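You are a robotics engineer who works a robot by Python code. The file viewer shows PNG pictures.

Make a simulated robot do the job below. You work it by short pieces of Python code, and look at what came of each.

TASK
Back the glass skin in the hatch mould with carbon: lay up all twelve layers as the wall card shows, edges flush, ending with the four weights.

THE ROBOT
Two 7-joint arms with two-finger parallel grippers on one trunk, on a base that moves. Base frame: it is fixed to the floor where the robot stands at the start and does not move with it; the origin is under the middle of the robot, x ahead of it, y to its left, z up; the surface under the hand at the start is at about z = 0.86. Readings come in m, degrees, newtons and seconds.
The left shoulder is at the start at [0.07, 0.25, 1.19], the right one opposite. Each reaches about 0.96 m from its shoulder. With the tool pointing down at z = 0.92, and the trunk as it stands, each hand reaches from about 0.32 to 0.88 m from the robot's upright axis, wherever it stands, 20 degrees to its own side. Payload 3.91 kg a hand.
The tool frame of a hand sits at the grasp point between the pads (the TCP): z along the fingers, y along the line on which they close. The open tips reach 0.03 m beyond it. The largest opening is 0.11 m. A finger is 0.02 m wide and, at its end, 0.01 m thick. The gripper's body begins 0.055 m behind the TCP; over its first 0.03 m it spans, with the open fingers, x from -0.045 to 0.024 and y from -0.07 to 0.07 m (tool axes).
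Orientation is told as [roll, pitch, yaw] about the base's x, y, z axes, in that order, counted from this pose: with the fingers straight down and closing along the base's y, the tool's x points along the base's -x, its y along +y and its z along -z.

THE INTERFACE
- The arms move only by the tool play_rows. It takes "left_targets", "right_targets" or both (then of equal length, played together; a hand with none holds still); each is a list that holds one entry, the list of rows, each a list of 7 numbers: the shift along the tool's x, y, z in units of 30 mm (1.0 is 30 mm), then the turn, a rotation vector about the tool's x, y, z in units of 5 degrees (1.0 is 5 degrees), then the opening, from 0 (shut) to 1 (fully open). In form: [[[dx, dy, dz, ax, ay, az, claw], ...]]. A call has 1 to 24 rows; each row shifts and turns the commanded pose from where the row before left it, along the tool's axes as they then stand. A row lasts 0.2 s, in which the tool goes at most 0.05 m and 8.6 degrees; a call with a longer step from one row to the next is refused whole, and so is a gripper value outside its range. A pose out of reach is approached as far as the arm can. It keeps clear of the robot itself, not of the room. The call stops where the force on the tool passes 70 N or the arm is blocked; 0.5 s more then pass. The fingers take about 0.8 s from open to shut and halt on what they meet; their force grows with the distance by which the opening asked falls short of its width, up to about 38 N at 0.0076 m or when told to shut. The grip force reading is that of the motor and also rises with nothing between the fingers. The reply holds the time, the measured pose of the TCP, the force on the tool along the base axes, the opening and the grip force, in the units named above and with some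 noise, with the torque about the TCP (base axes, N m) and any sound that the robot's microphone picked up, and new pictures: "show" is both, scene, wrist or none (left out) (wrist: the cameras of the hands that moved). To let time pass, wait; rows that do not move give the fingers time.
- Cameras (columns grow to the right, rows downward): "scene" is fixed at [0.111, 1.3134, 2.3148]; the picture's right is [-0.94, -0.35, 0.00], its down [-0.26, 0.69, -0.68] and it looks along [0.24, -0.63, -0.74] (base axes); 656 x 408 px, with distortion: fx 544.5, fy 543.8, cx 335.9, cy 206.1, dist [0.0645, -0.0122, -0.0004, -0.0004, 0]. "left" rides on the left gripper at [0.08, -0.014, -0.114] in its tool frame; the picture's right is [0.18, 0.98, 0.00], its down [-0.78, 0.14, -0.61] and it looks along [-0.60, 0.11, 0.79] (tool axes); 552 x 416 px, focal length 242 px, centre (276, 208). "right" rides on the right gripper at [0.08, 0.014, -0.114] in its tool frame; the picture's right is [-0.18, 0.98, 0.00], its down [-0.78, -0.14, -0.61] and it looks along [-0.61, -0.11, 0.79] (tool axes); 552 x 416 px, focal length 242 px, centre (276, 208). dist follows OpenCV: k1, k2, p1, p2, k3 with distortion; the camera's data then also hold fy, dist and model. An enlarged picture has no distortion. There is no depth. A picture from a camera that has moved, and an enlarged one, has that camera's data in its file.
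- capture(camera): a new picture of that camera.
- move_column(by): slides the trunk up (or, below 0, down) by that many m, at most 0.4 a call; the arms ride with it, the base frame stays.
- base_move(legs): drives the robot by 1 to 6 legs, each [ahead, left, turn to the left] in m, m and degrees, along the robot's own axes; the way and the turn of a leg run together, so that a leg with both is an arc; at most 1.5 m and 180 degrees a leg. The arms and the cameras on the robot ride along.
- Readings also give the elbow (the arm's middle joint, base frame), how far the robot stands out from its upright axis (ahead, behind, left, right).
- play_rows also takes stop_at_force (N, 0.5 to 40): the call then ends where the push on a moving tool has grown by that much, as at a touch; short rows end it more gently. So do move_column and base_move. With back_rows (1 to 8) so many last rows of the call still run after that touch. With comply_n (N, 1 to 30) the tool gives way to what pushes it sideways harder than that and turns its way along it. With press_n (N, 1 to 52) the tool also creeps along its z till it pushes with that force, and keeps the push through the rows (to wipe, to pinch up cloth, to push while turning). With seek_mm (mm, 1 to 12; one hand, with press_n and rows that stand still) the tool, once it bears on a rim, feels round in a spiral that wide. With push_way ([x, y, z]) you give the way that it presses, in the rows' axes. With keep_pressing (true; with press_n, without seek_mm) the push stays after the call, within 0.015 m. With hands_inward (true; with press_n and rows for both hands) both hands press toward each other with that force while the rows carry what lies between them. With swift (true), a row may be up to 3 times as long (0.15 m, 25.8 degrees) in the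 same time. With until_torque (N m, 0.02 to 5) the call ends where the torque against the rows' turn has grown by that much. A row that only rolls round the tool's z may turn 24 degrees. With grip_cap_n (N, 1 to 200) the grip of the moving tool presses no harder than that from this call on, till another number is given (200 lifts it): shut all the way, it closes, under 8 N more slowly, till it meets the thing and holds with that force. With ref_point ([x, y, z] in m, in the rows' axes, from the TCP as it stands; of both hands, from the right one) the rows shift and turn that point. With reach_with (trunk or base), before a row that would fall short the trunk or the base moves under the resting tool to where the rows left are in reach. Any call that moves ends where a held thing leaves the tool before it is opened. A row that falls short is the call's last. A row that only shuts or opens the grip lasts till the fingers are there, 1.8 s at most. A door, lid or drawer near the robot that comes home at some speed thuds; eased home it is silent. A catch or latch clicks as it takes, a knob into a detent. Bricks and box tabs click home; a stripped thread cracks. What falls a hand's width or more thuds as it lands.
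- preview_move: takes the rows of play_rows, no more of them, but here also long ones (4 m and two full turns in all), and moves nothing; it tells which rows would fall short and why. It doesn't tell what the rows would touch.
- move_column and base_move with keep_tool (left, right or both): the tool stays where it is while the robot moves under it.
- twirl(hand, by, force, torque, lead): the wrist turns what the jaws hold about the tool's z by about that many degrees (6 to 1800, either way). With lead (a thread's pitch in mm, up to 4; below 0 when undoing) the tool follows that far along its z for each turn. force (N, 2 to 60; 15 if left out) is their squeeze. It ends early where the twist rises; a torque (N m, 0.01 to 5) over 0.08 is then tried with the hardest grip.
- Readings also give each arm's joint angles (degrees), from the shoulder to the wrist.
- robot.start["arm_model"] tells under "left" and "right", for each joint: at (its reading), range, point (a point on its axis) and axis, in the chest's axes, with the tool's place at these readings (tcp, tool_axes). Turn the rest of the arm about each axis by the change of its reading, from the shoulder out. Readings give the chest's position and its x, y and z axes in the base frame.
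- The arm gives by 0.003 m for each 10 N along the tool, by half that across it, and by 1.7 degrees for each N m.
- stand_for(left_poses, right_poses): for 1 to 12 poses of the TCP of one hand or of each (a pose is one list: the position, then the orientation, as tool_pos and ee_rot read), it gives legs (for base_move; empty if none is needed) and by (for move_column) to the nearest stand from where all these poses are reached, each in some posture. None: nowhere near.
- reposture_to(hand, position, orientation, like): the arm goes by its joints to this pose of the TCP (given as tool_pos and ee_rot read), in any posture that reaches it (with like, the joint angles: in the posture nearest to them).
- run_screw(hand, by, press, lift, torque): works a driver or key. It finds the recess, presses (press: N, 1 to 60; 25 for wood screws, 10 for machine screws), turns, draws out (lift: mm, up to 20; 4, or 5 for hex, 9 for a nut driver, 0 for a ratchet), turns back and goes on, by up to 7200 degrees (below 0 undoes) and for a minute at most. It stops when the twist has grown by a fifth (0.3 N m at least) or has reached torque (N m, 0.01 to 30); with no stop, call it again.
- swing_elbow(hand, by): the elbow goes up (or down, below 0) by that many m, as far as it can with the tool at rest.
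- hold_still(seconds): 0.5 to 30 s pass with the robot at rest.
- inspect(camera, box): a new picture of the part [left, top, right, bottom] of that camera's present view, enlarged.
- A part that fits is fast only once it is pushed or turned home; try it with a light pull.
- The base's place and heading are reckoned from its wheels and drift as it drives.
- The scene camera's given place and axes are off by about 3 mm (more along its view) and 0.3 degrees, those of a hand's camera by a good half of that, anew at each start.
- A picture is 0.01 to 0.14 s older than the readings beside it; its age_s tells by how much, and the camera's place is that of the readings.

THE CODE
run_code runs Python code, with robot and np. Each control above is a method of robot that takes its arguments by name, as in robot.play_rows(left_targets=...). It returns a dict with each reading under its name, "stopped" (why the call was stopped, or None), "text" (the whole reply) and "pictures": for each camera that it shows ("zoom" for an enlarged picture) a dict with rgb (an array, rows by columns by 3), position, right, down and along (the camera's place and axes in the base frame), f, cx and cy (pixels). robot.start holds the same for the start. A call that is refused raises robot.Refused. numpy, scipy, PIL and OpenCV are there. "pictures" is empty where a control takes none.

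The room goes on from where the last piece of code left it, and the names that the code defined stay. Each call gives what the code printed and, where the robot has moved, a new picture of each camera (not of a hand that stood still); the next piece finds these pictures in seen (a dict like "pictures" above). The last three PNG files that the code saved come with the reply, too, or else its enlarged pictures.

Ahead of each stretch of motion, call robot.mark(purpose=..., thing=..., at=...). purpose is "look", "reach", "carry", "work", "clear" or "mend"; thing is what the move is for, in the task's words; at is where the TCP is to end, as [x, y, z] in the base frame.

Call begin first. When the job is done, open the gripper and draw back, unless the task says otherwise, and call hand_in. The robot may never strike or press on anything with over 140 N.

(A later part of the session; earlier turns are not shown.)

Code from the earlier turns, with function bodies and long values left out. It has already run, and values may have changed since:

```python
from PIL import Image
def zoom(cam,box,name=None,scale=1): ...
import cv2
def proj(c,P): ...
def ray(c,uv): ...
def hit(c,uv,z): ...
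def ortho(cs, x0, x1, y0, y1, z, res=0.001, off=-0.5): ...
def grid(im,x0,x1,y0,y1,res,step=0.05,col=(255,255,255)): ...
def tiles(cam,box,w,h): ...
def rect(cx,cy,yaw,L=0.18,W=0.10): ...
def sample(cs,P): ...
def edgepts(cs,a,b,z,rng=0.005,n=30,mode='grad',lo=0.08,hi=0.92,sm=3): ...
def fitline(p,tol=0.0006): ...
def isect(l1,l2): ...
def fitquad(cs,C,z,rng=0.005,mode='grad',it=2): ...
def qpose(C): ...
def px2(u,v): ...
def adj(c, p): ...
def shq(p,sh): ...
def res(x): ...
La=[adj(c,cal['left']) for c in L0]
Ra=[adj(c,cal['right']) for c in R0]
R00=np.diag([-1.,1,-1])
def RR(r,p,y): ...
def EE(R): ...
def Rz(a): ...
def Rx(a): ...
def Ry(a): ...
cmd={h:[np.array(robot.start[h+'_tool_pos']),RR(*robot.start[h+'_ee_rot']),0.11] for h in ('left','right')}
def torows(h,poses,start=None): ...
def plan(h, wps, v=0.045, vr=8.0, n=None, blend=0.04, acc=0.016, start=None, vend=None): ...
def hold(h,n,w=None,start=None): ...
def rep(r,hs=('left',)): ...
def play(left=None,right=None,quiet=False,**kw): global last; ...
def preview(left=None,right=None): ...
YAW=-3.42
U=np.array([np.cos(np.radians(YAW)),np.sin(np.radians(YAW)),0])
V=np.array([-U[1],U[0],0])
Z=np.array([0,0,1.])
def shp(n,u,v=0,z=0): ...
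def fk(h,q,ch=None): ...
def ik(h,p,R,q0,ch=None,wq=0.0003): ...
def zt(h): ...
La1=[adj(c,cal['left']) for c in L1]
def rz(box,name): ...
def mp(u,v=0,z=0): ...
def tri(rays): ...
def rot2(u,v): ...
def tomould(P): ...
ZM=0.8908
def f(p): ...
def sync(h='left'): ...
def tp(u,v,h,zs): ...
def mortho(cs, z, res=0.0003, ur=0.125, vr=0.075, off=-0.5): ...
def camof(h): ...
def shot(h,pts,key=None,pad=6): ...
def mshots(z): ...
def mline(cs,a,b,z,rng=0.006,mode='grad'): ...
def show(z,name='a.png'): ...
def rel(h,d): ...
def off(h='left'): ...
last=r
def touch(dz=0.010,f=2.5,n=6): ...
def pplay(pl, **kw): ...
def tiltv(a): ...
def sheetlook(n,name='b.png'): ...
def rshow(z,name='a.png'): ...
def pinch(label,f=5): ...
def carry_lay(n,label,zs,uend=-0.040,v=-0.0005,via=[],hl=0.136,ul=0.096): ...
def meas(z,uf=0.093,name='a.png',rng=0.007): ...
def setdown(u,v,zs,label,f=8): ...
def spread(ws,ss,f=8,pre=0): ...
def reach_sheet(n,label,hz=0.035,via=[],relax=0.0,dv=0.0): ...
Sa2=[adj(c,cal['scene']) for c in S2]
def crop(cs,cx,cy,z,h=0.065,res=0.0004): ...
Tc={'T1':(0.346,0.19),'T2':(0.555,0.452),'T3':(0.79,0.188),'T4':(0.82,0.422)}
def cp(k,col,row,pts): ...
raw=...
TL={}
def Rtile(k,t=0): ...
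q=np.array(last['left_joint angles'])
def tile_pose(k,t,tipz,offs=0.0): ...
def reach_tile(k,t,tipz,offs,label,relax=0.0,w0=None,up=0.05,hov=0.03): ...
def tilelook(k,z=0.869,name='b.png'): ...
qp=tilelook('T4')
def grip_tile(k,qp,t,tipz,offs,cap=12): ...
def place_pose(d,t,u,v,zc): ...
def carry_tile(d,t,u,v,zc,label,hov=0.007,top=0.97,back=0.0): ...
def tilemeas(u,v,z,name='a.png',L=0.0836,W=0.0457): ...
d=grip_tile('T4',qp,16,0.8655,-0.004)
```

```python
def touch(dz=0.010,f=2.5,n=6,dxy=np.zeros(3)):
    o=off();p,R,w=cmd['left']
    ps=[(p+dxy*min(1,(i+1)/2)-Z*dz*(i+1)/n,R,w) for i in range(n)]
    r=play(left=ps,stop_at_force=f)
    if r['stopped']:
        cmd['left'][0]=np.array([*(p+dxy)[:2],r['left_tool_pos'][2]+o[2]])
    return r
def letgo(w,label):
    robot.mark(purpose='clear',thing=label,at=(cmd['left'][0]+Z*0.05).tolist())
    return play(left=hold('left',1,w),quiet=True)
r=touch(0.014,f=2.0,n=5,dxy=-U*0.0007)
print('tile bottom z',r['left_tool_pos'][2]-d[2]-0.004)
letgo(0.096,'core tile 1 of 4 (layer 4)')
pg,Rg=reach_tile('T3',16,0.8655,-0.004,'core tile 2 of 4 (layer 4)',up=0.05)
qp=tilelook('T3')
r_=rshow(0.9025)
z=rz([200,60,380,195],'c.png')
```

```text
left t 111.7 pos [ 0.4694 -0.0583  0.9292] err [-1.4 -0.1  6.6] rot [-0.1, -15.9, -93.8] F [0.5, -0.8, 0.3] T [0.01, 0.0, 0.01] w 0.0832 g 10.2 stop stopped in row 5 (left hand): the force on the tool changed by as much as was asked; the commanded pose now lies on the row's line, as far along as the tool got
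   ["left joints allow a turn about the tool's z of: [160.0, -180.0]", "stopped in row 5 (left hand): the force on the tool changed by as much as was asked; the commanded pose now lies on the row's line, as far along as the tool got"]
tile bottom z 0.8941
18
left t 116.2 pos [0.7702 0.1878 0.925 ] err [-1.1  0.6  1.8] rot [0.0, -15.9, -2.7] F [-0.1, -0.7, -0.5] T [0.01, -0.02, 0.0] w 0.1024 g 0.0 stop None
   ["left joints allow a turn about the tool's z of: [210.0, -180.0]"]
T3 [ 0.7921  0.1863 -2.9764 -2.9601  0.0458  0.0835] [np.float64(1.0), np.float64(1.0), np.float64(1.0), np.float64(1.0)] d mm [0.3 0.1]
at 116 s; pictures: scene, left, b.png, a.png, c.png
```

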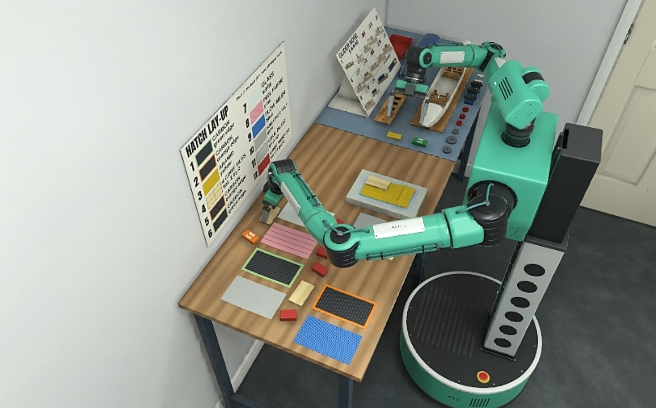

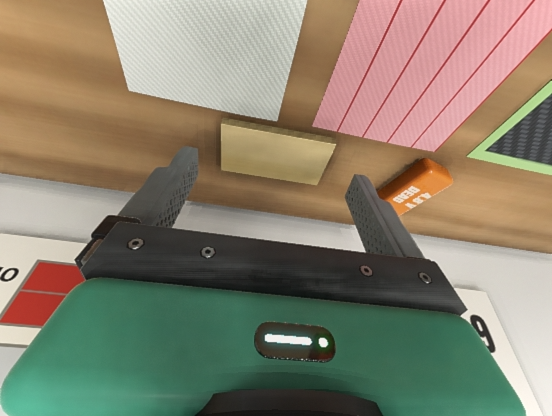

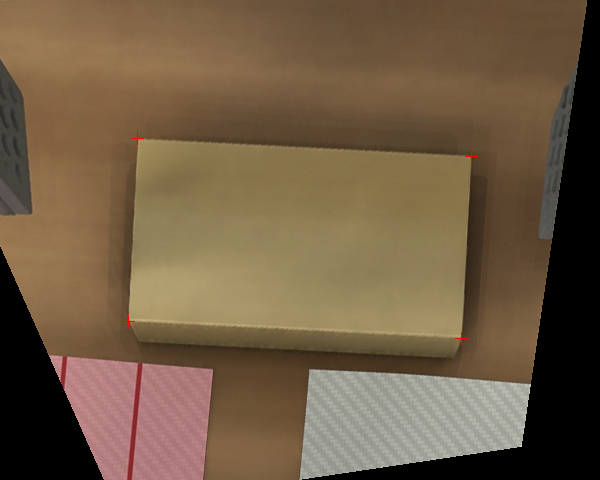

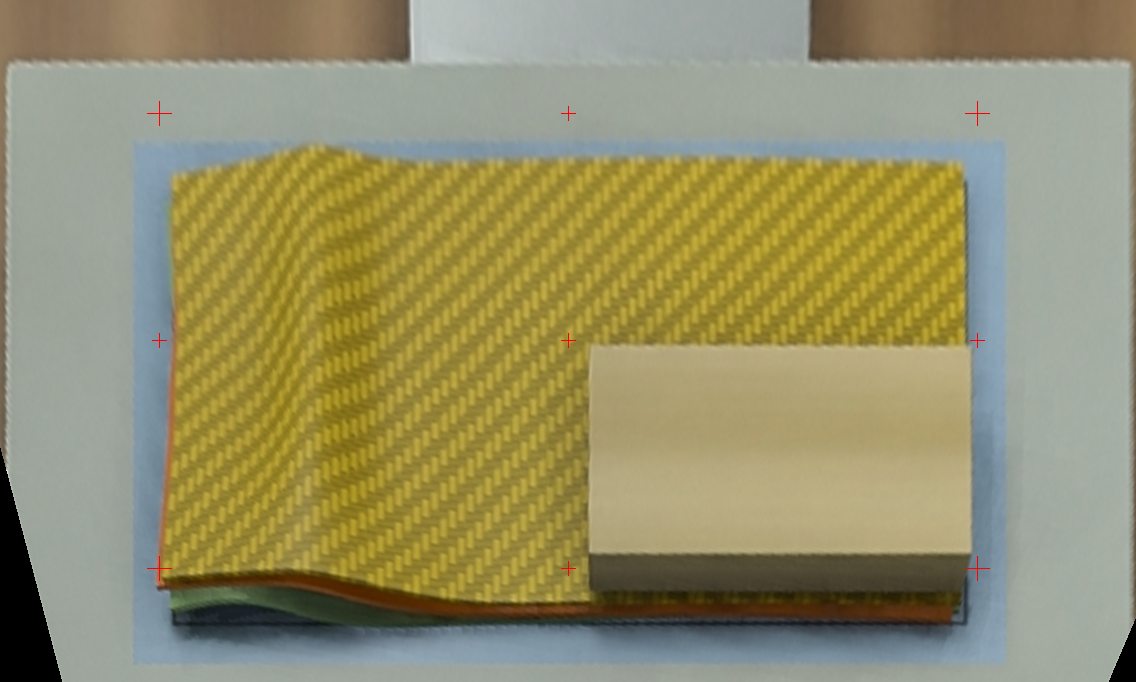

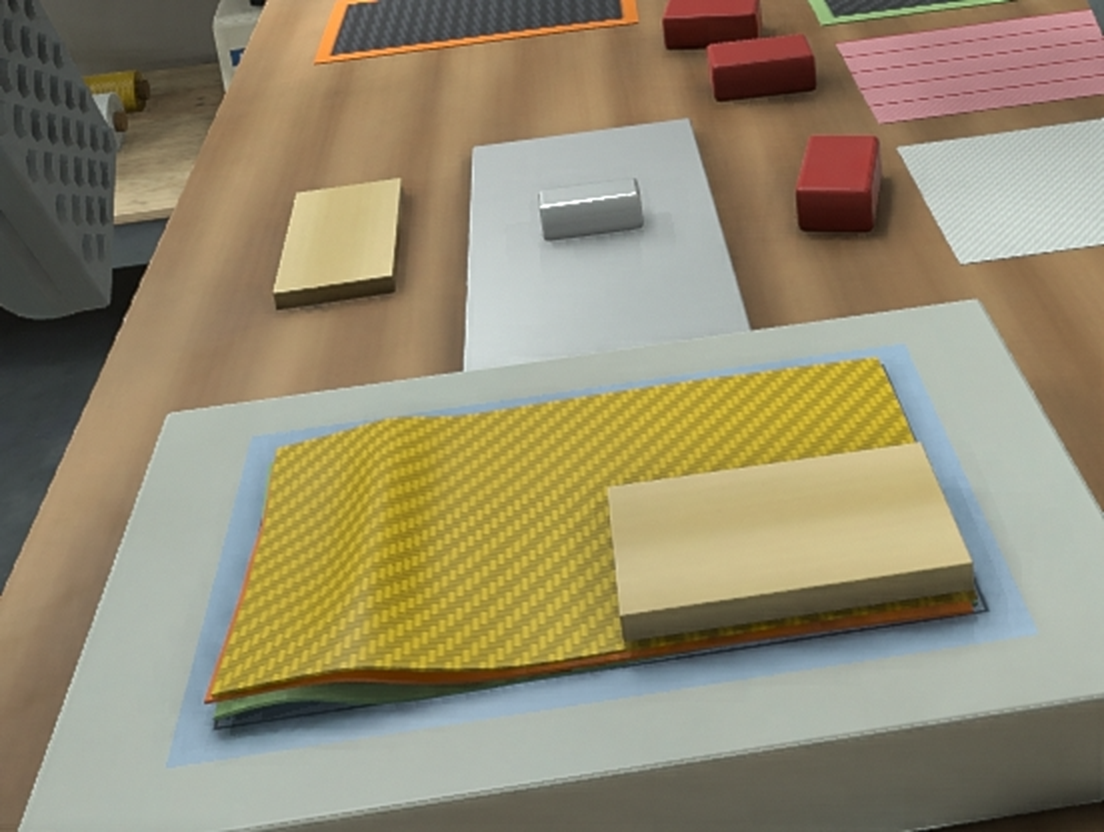

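```python
d=grip_tile('T3',qp,16,0.8650,-0.004);print(d)
if last['left_width']>0.075:
    pp=carry_tile(d,16,0.0455,0.0250,0.8945+0.004,'core tile 2 of 4 (layer 4)',back=0.03,hov=0.010)
    zt_=last['left_tool_pos'][2]-d[2]+0.004;print(zt_)
    tilemeas(0.046,0.025,zt_)
    z=rz([200,60,380,195],'c.png')
```

```text
left t 118.1 pos [0.7802 0.1872 0.895 ] err [-0.3  0.7  2.3] rot [0.2, -16.2, -3.1] F [0.0, -0.4, 0.0] T [0.04, -0.01, 0.02] w 0.0986 g 0.2 stop None
   ["left joints allow a turn about the tool's z of: [210.0, -140.0]"]
left t 119.4 pos [0.7801 0.1875 0.8949] err [-0.4  1.   2.2] rot [-0.1, -16.0, -3.1] F [-0.4, 0.5, 0.3] T [0.0, 0.02, 0.0] w 0.0832 g 9.6 stop None
   ["left joints allow a turn about the tool's z of: [210.0, -140.0]"]
[-0.0121  0.      0.0299]
19
left t 123.5 pos [ 0.4741 -0.0075  0.9408] err [0.1 0.  2.4] rot [-0.1, -16.0, -93.2] F [0.9, 0.3, 0.5] T [0.02, 0.03, -0.02] w 0.0831 g 10.7 stop None
   ["left joints allow a turn about the tool's z of: [160.0, -180.0]"]
0.9148999999999999
+v [50.4 49.4  0.8] -v [4.6 4.9 1. ]
+v [49.6 50.5  1. ] -v [4.1 4.8 1. ]
at 124 s; pictures: scene, left, a.png, c.png
```

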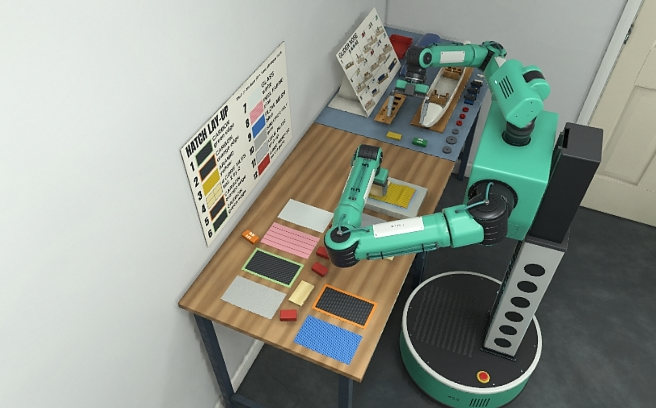

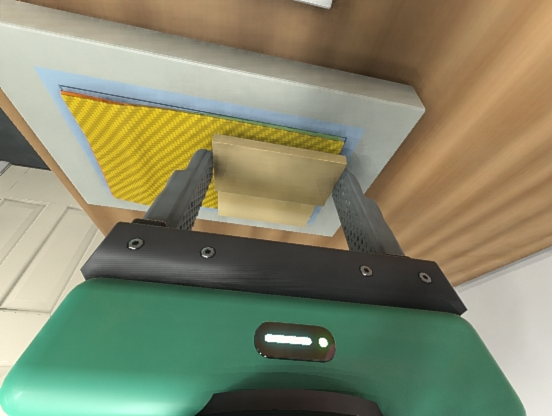

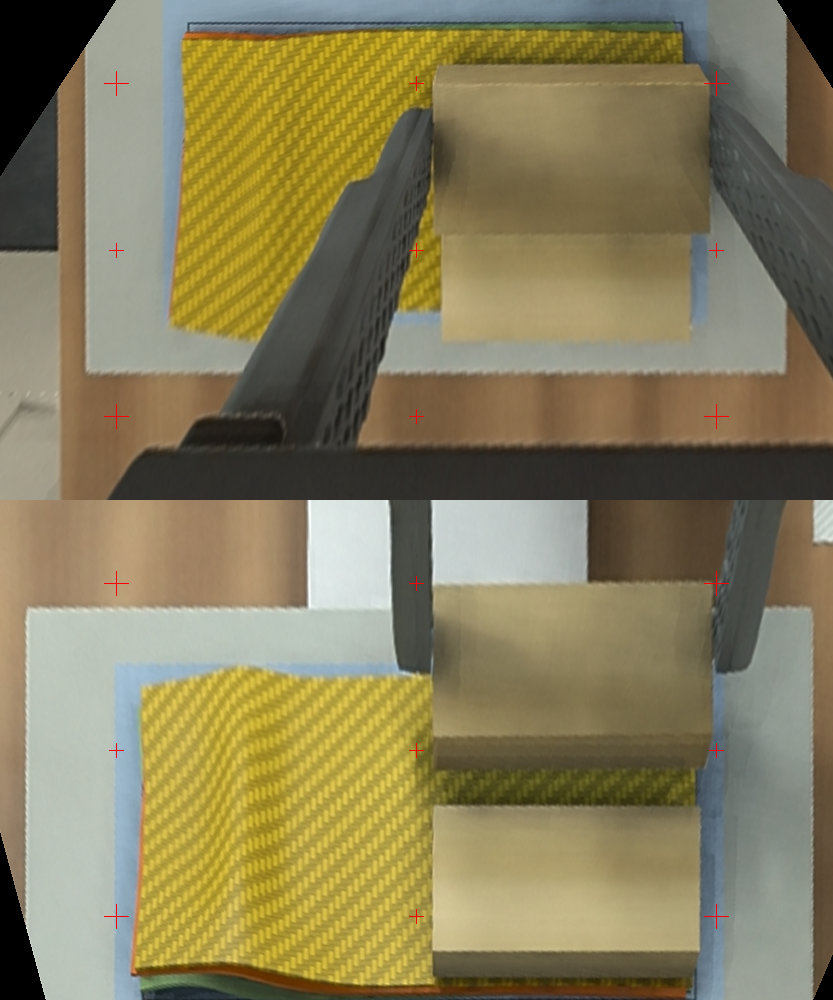

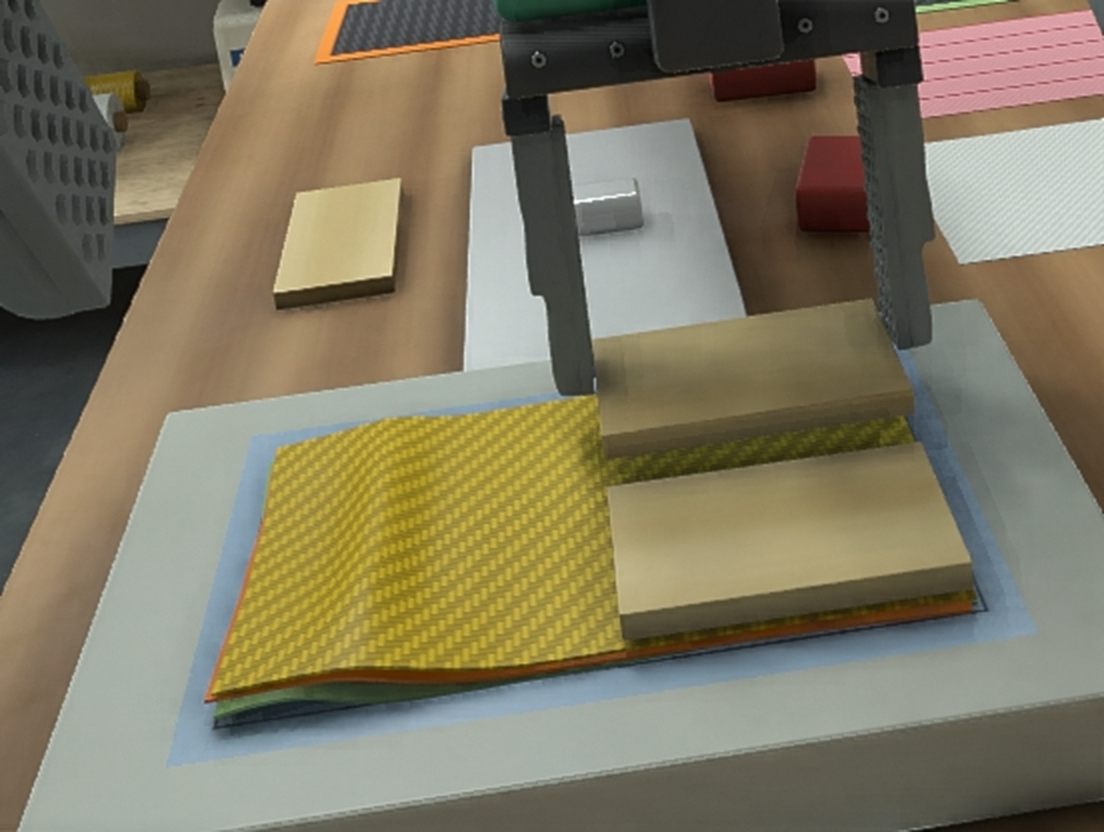

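```python
r=touch(0.016,f=2.0,n=5,dxy=-V*0.002)
print('tile bottom z',r['left_tool_pos'][2]-d[2]-0.004)
letgo(0.096,'core tile 2 of 4 (layer 4)')
pg,Rg=reach_tile('T1',0,0.8648,0.0,'core tile 3 of 4 (layer 4)',up=0.045)
qp=tilelook('T1')
r_=rshow(0.903)
Wc={'W1':(0.56,0.543),'W2':(0.536,0.352),'W3':(0.546,0.283),'W4':(0.548,0.157)}
rows=[np.hstack([crop(Sa2,*Wc[k],0.883) for k in Wc]),np.hstack([crop(La,*Wc[k],0.883) for k in Wc]),np.hstack([crop(cs,*Wc[k],0.883) for cs,k in ((La1,'W1'),(La1,'W2'),(La1,'W3'),(Ra,'W4'))])]
Image.fromarray(np.vstack(rows)).save('c.png')
```

```text
left t 125.2 pos [ 0.4738 -0.0087  0.9298] err [-0.1  0.8  7.4] rot [-0.1, -16.0, -93.2] F [0.0, -0.7, 0.3] T [-0.01, 0.03, -0.05] w 0.0831 g 10.1 stop stopped in row 5 (left hand): the force on the tool changed by as much as was asked; the commanded pose now lies on the row's line, as far along as the tool got
   ["left joints allow a turn about the tool's z of: [160.0, -190.0]", "stopped in row 5 (left hand): the force on the tool changed by as much as was asked; the commanded pose now lies on the row's line, as far along as the tool got"]
tile bottom z 0.8958999999999999
18
left t 130.8 pos [0.3444 0.188  0.9257] err [-1.5 -1.   0.9] rot [-0.1, 0.4, -2.4] F [-0.4, 0.5, -0.4] T [0.03, -0.02, -0.02] w 0.1016 g 0.1 stop None
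   ["left joints allow a turn about the tool's z of: [260.0, -90.0]"]
T1 [ 0.3449  0.1883 -2.2386 -1.9629  0.0454  0.0829] [np.float64(1.0), np.float64(1.0), np.float64(1.0), np.float64(1.0)] d mm [-1.  -0.7]
at 131 s; pictures: scene, left, b.png, a.png, c.png
```

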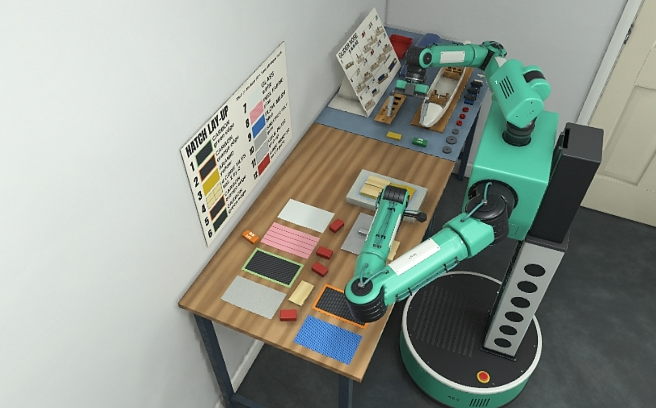

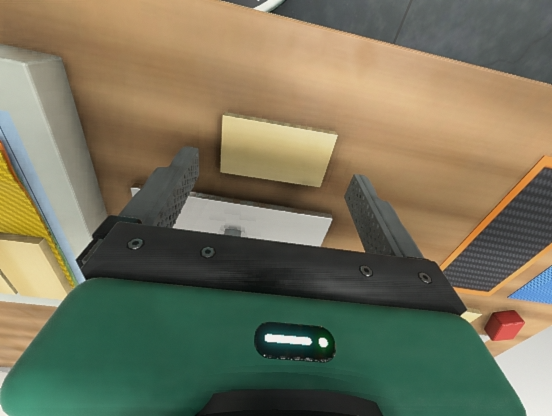

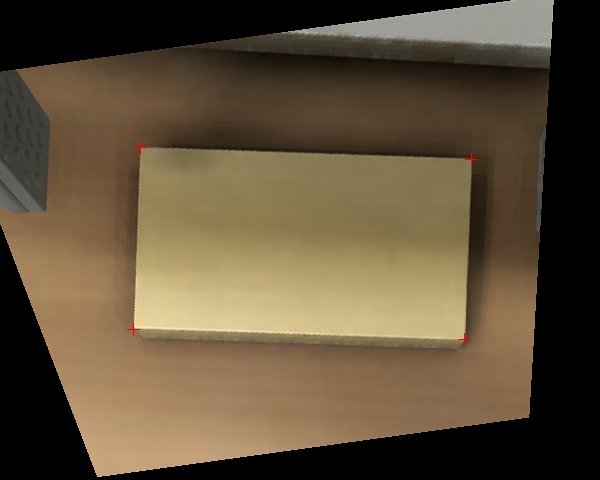

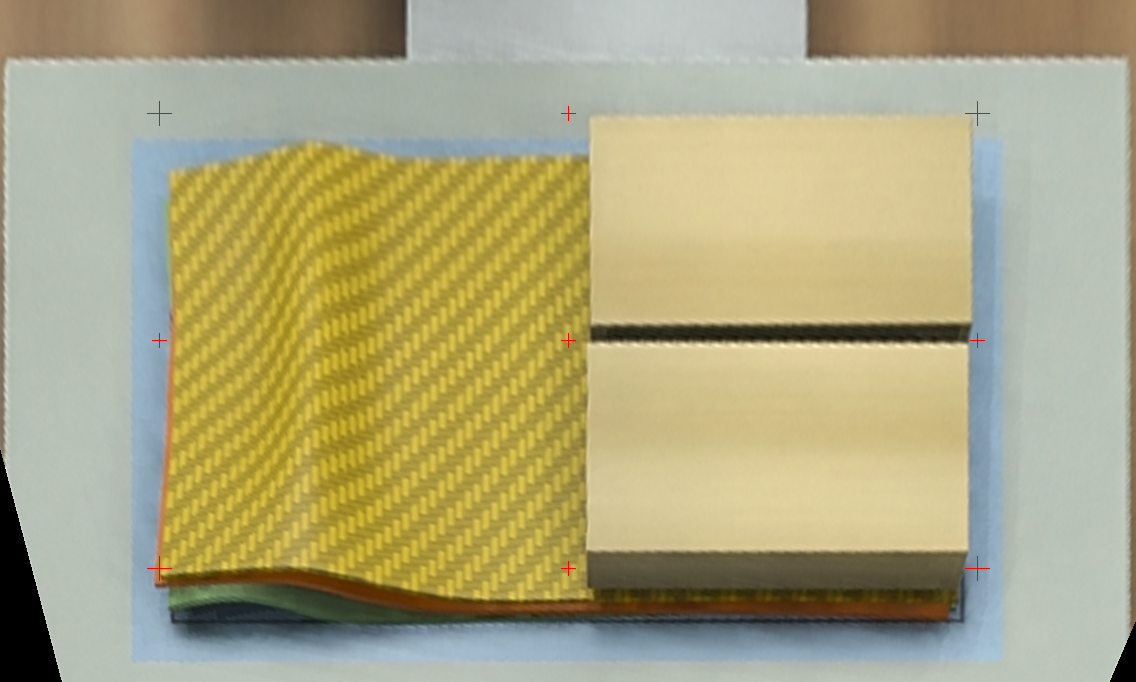

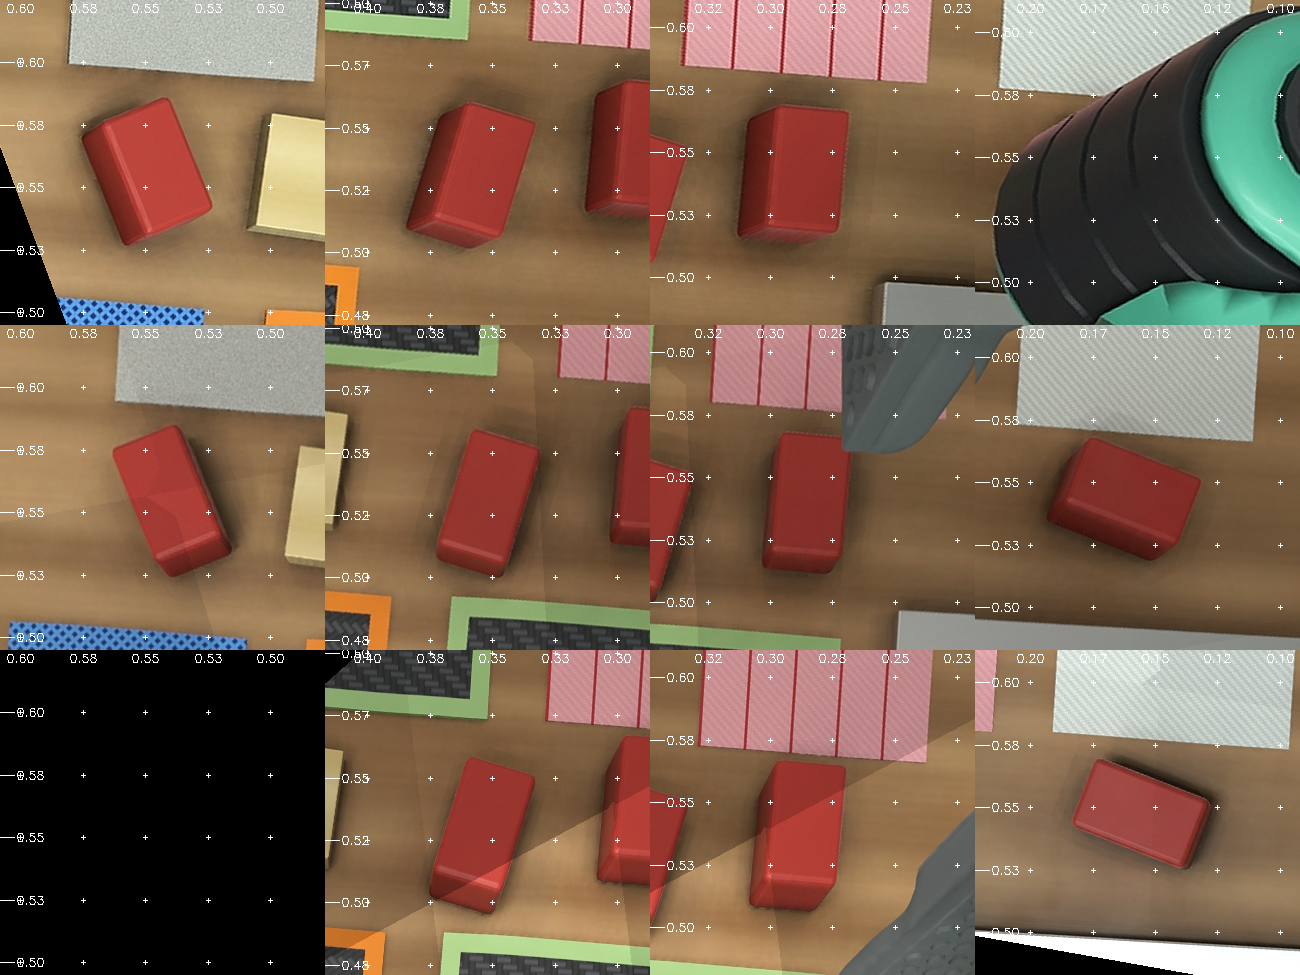

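```python
d=grip_tile('T1',qp,0,0.8640,0.0);print(d)
if last['left_width']>0.075:
    pp=carry_tile(d,0,-0.046,-0.0250,0.9005+0.004,'core tile 3 of 4 (layer 4)',hov=0.008)
    zt_=last['left_tool_pos'][2]-d[2]+0.0033;print(zt_)
    tilemeas(-0.046,-0.025,zt_)
    z=rz([240,60,380,165],'c.png')
```

```text
left t 132.7 pos [0.3447 0.1896 0.894 ] err [-1.1  0.8  0.5] rot [-0.3, 0.0, -2.4] F [-0.7, -0.2, 0.2] T [-0.03, 0.0, 0.02] w 0.0986 g 0.1 stop None
   ["left joints allow a turn about the tool's z of: [260.0, -90.0]"]
left t 134.1 pos [0.3446 0.1892 0.8941] err [-1.2  0.4  0.6] rot [-0.3, 0.3, -2.5] F [0.1, 0.4, -0.5] T [0.05, 0.0, -0.01] w 0.0834 g 10.4 stop None
   ["left joints allow a turn about the tool's z of: [260.0, -90.0]"]
[-0.0003  0.      0.0291]
19
left t 138.3 pos [ 0.3797 -0.0633  0.9436] err [0.7 0.4 2. ] rot [-0.1, -0.2, -93.5] F [-0.1, 0.5, 0.1] T [-0.03, 0.04, 0.02] w 0.0833 g 9.9 stop None
   ["left joints allow a turn about the tool's z of: [180.0, -160.0]"]
0.9178
+v [-0.8 -0.5  1. ] -v [-46.2 -46.5   1. ]
+v [0.4 0.8 1. ] -v [-45.2 -44.7   0.9]
at 138 s; pictures: scene, left, a.png, c.png
```

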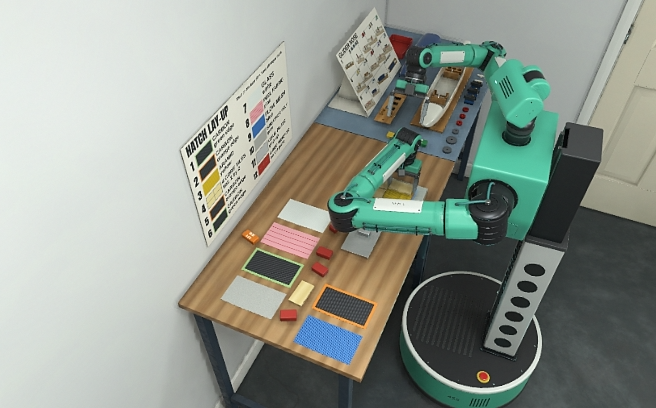

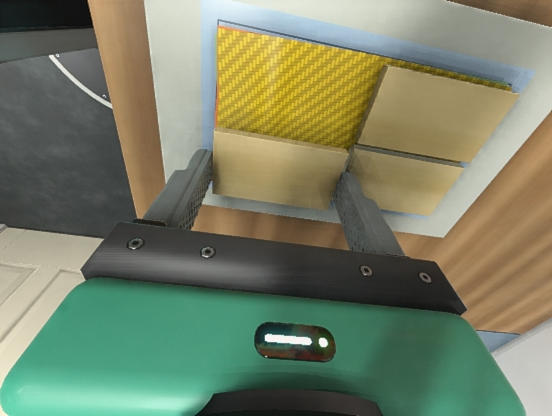

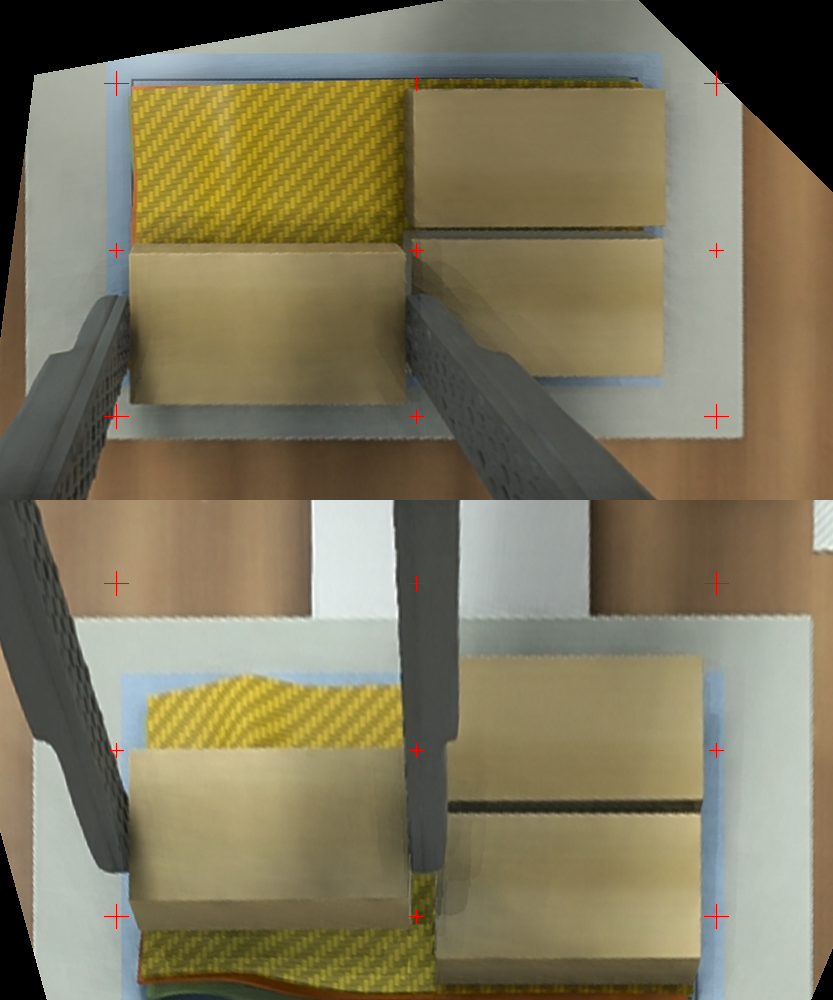

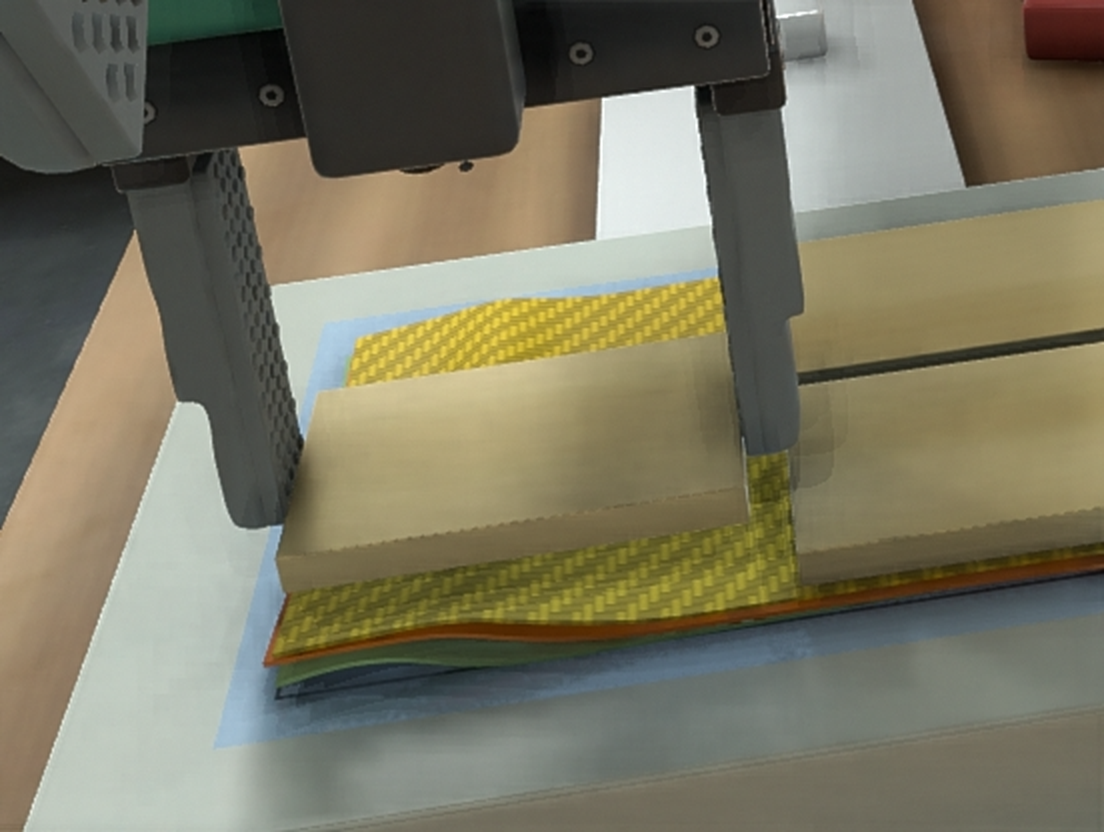

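```python
r=touch(0.0084,f=2.0,n=4,dxy=-V*0.0024-U*0.0017)
letgo(0.092,'core tile 3 of 4 (layer 4)')
z=rz([240,60,380,165],'c.png')
pg,Rg=reach_tile('T2',0,0.8645,0.0,'core tile 4 of 4 (layer 4)',up=0.045)
qp=tilelook('T2')
r_=rshow(0.904)
z=rz([200,60,380,195],'c.png')
```

```text
left t 139.4 pos [ 0.3772 -0.066   0.9337] err [ 0.  -0.   0.5] rot [-0.1, -0.2, -93.5] F [0.2, -0.4, 0.3] T [-0.02, 0.0, -0.02] w 0.0833 g 9.6 stop None
   ["left joints allow a turn about the tool's z of: [180.0, -160.0]"]
18
left t 144.1 pos [0.5575 0.4533 0.9242] err [ 1.9  0.5 -0.3] rot [-0.1, 0.4, -8.1] F [-1.1, 0.0, -0.2] T [-0.02, 0.0, 0.03] w 0.1024 g 0.1 stop None
   ["left joints allow a turn about the tool's z of: [190.0, -150.0]"]
T2 [ 0.5554  0.4536 -8.2013 -8.0852  0.0458  0.0835] [np.float64(1.0), np.float64(1.0), np.float64(1.0), np.float64(1.0)] d mm [-0.1  0.9]
at 144 s; pictures: scene, left, b.png, a.png, c.png
```

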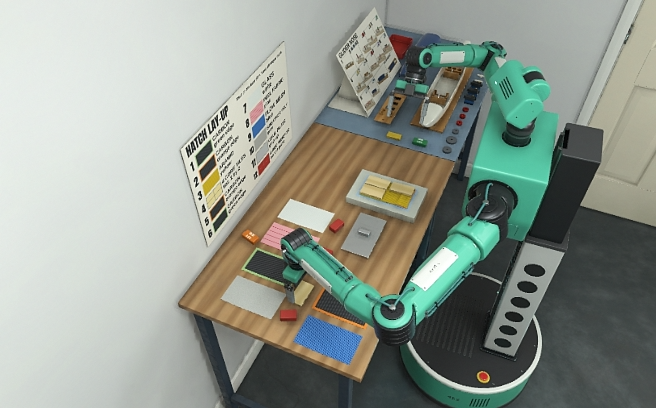

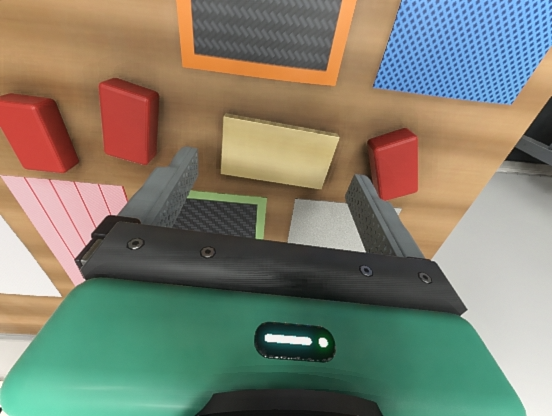

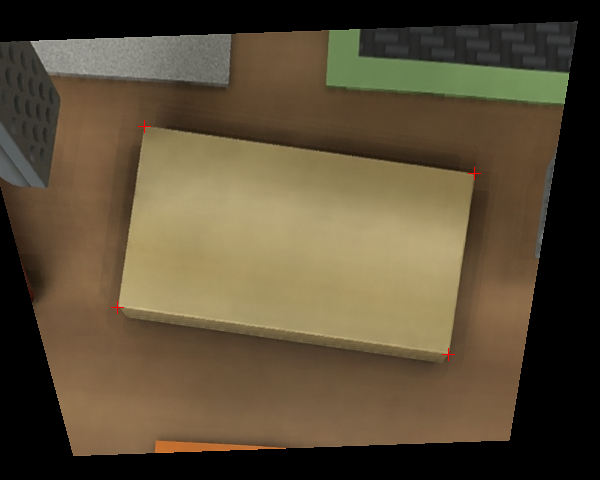

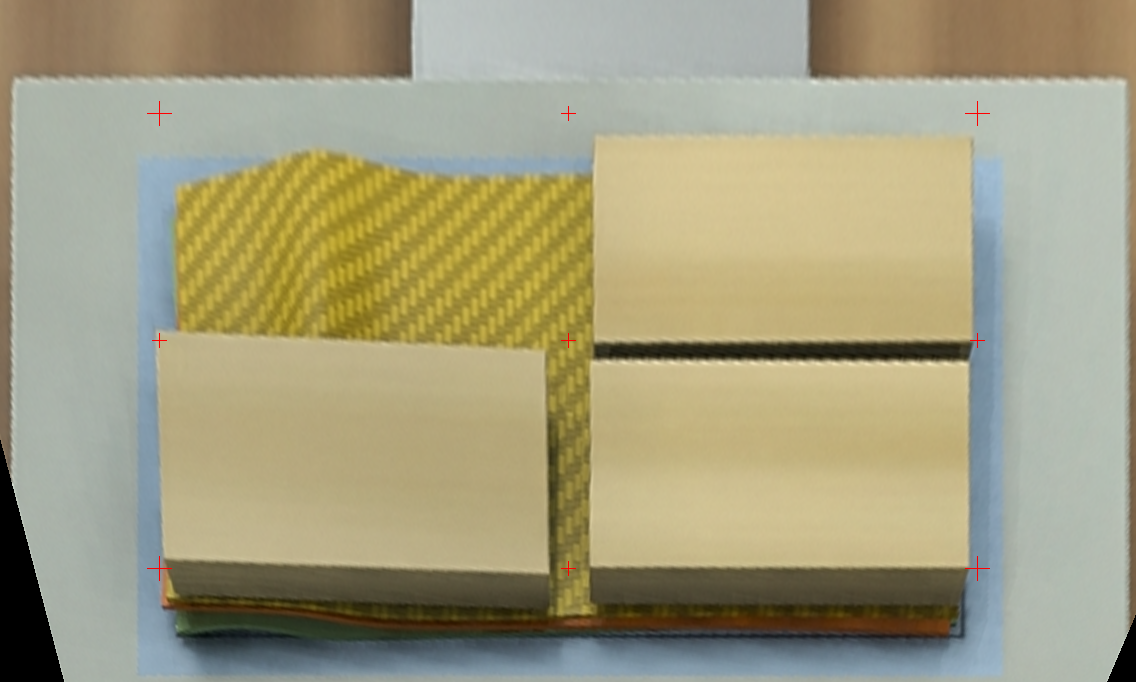

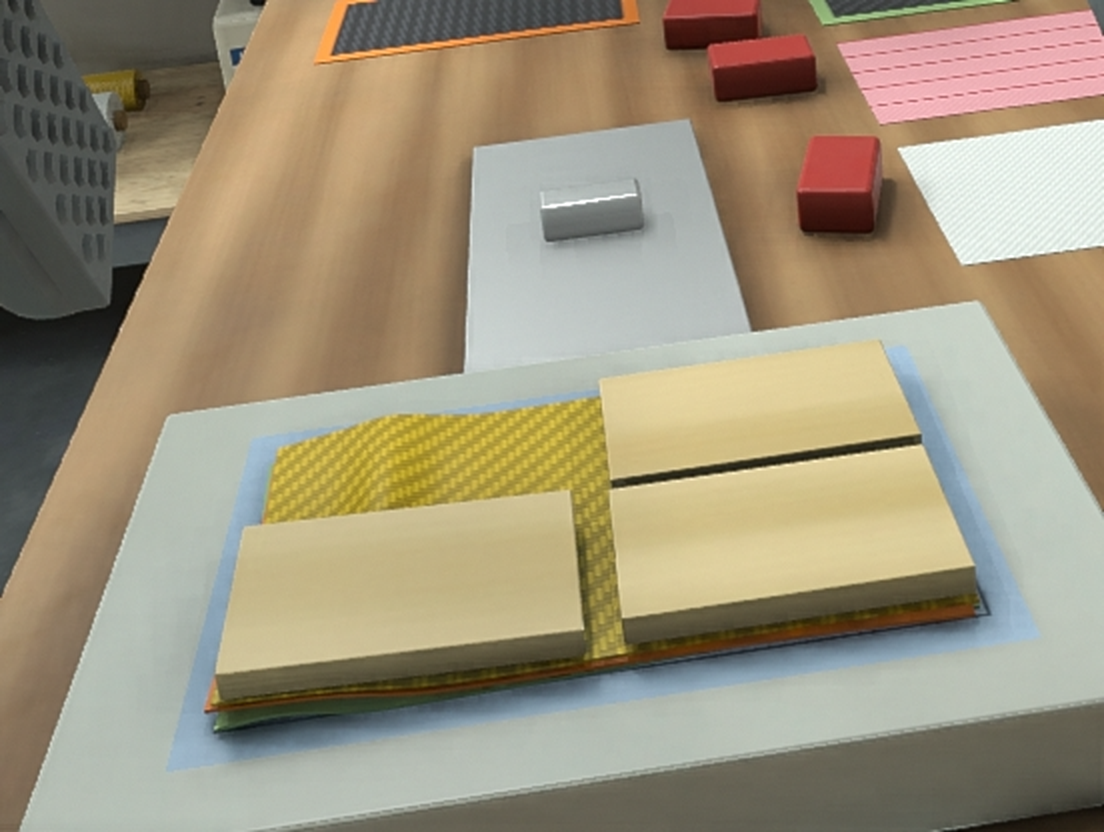

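```python
def anchor(cs,vside=-1,verbose=False):
    z=ZM
    e1=mline(cs,(-0.10,-0.045),(-0.10,0.045),z,0.004);e2=mline(cs,(0.10,-0.045),(0.10,0.045),z,0.004)
    e3=mline(cs,(-0.09,0.06*vside),(0.09,0.06*vside),z,0.004)
    du=[(e[0]+e[1])/2-t for e,t in ((e1,-100),(e2,100)) if e is not None and e[2]>0.55 and abs(e[0]-e[1])<1.2]
    du=np.mean(du) if du else 0
    dv=(e3[0]+e3[1])/2-60*vside if e3 is not None and e3[2]>0.5 and abs(e3[0]-e3[1])<2 else 0
    if verbose: print('anchor',e1,e2,e3,round(du,1),round(dv,1))
    out=[]
    for c in cs:
        c=dict(c);c['position']=c['position']-(du*U+dv*V)/1000;out.append(c)
    return out
def mshots(z,verbose=True):
    pts=[mp(a,b,zz) for a in (-0.11,0.11) for b in (-0.068,0.068) for zz in (z,ZM)]
    return anchor(shot('left',pts),1,verbose),anchor(shot('right',pts,'rightP'),-1,verbose)
def rshow(z,name='a.png'):
    pts=[mp(a,b,zz) for a in (-0.11,0.11) for b in (-0.068,0.068) for zz in (z,ZM)]
    r_=anchor(shot('right',pts,'rightP'),-1,True);Image.fromarray(mortho(r_,z,res=0.00022)).save(name);return r_
d=grip_tile('T2',qp,0,0.8647,0.0);print(d)
if last['left_width']>0.075:
    pp=carry_tile(d,0,-0.047,0.0245,0.9005+0.004,'core tile 4 of 4 (layer 4)',hov=0.010)
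    zt_=last['left_tool_pos'][2]-d[2]+0.004;print(zt_)
    tilemeas(-0.046,0.025,zt_)
    z=rz([240,60,380,165],'c.png')
```

```text
left t 145.9 pos [0.5547 0.4534 0.894 ] err [ 0.4  0.1 -0.9] rot [0.0, 0.4, -8.1] F [-0.7, 0.2, 0.2] T [-0.01, -0.03, -0.01] w 0.0967 g 0.2 stop None
   ["left joints allow a turn about the tool's z of: [190.0, -150.0]"]
left t 147.3 pos [0.5549 0.4533 0.895 ] err [ 0.6 -0.   0.1] rot [-0.4, 0.0, -8.3] F [0.7, -0.5, 2.3] T [0.03, 0.01, 0.01] w 0.0833 g 10.8 stop None
   ["left joints allow a turn about the tool's z of: [190.0, -150.0]"]
[-0.0005  0.      0.03  ]
18
left t 151.4 pos [ 0.381  -0.0139  0.9462] err [0.  0.2 1.7] rot [-0.4, -0.2, -93.7] F [0.6, 0.4, 0.4] T [0.02, 0.0, -0.02] w 0.0833 g 10.7 stop None
   ["left joints allow a turn about the tool's z of: [180.0, -160.0]"]
0.9202
anchor [ -99.9 -100.2    0.4] [ 99.  100.2   0.8] [61.  61.2  1. ] 0 1.1
anchor [-99.6 -99.3   0.9] [ 97.6 100.    0.6] [-59.1 -59.4   1. ] 0.6 0.8
+v [50.3 50.   1. ] -v [2.1 1.7 1. ]
+v [45.9 45.2  1. ] -v [0.  0.3 0.9]
at 151 s; pictures: scene, left, a.png, c.png
```

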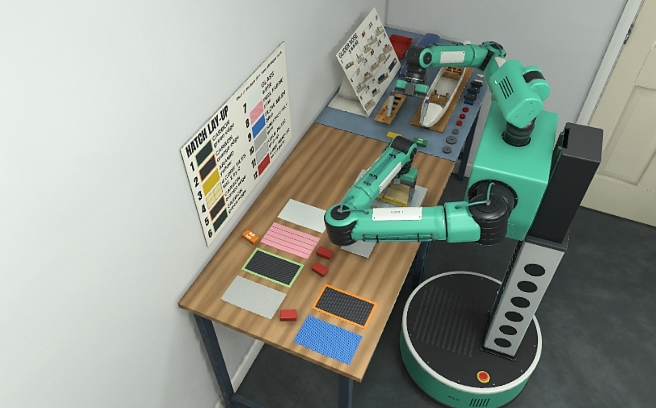

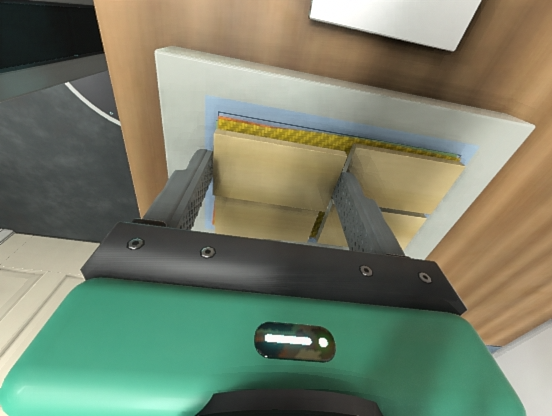

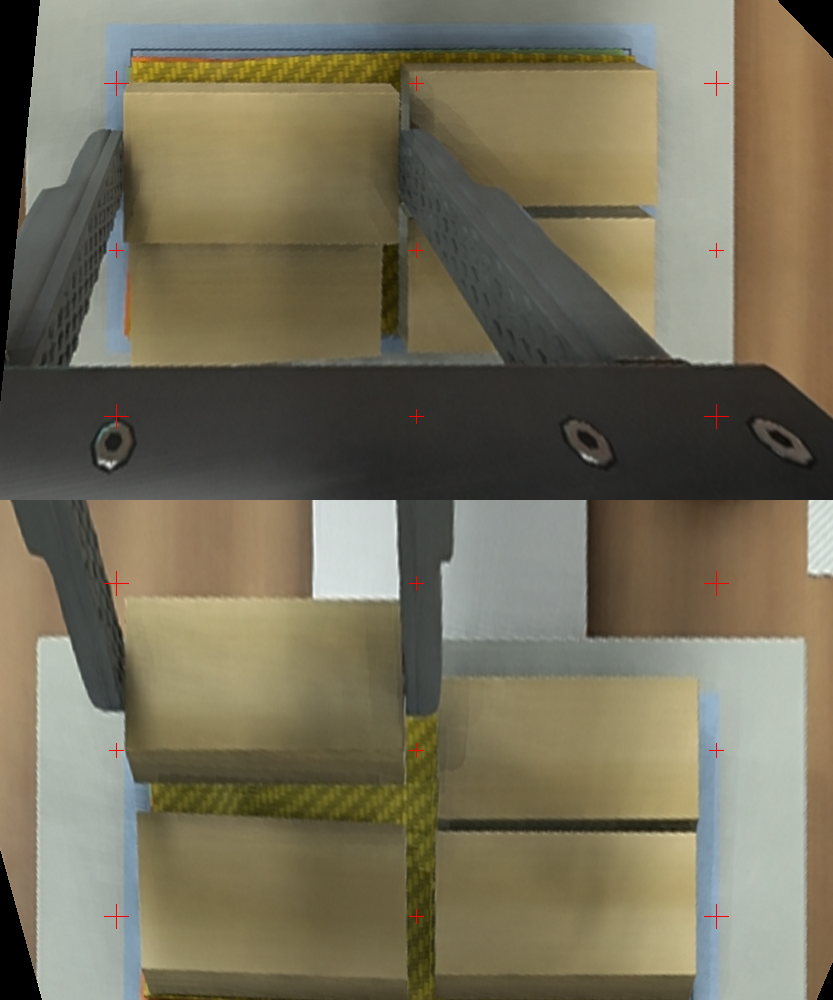

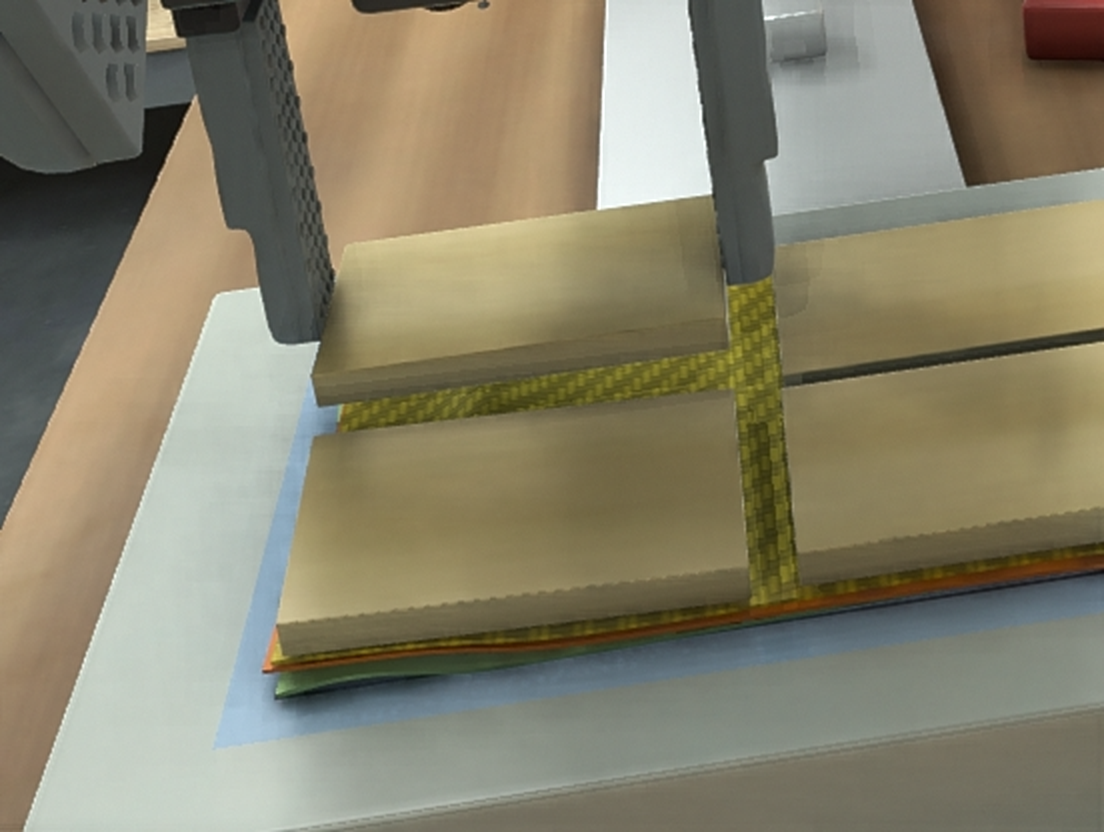

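```python
r=touch(0.0108,f=2.0,n=4,dxy=V*0.0008)
letgo(0.092,'core tile 4 of 4 (layer 4)')
pin=reach_sheet('orangeN','carbon, orange edge (layer 5)',hz=0.04)
sheetlook('orangeN')
r_=rshow(0.904)
z=rz([200,60,380,195],'c.png')
```

```text
left t 152.5 pos [ 0.3809 -0.0134  0.9344] err [-0.1 -0.1  0.7] rot [-0.4, -0.1, -93.7] F [-0.4, 0.6, 0.4] T [-0.03, -0.01, 0.03] w 0.0833 g 10.7 stop None
   ["left joints allow a turn about the tool's z of: [180.0, -170.0]"]
left t 157.8 pos [0.3558 0.4502 0.8963] err [1.  0.4 0.3] rot [-0.1, 0.0, -93.8] F [0.5, -0.6, 0.5] T [0.02, 0.01, 0.04] w 0.0351 g 0.1 stop None
   ["left joints allow a turn about the tool's z of: [110.0, -220.0]"]
from TCP: near (np.float64(-32.6), np.float64(0.97), np.float64(1.0)) far (np.float64(148.4), np.float64(1.27), np.float64(0.97)) left (np.float64(49.7), np.float64(0.31), np.float64(0.77)) right (np.float64(-48.5), np.float64(-1.04), np.float64(0.83))
anchor [-100.8 -100.7    0.8] [100.4 100.5   0.6] [-59.2 -59.6   0.8] -0.1 0.6
at 158 s; pictures: scene, left, b.png, a.png, c.png
```

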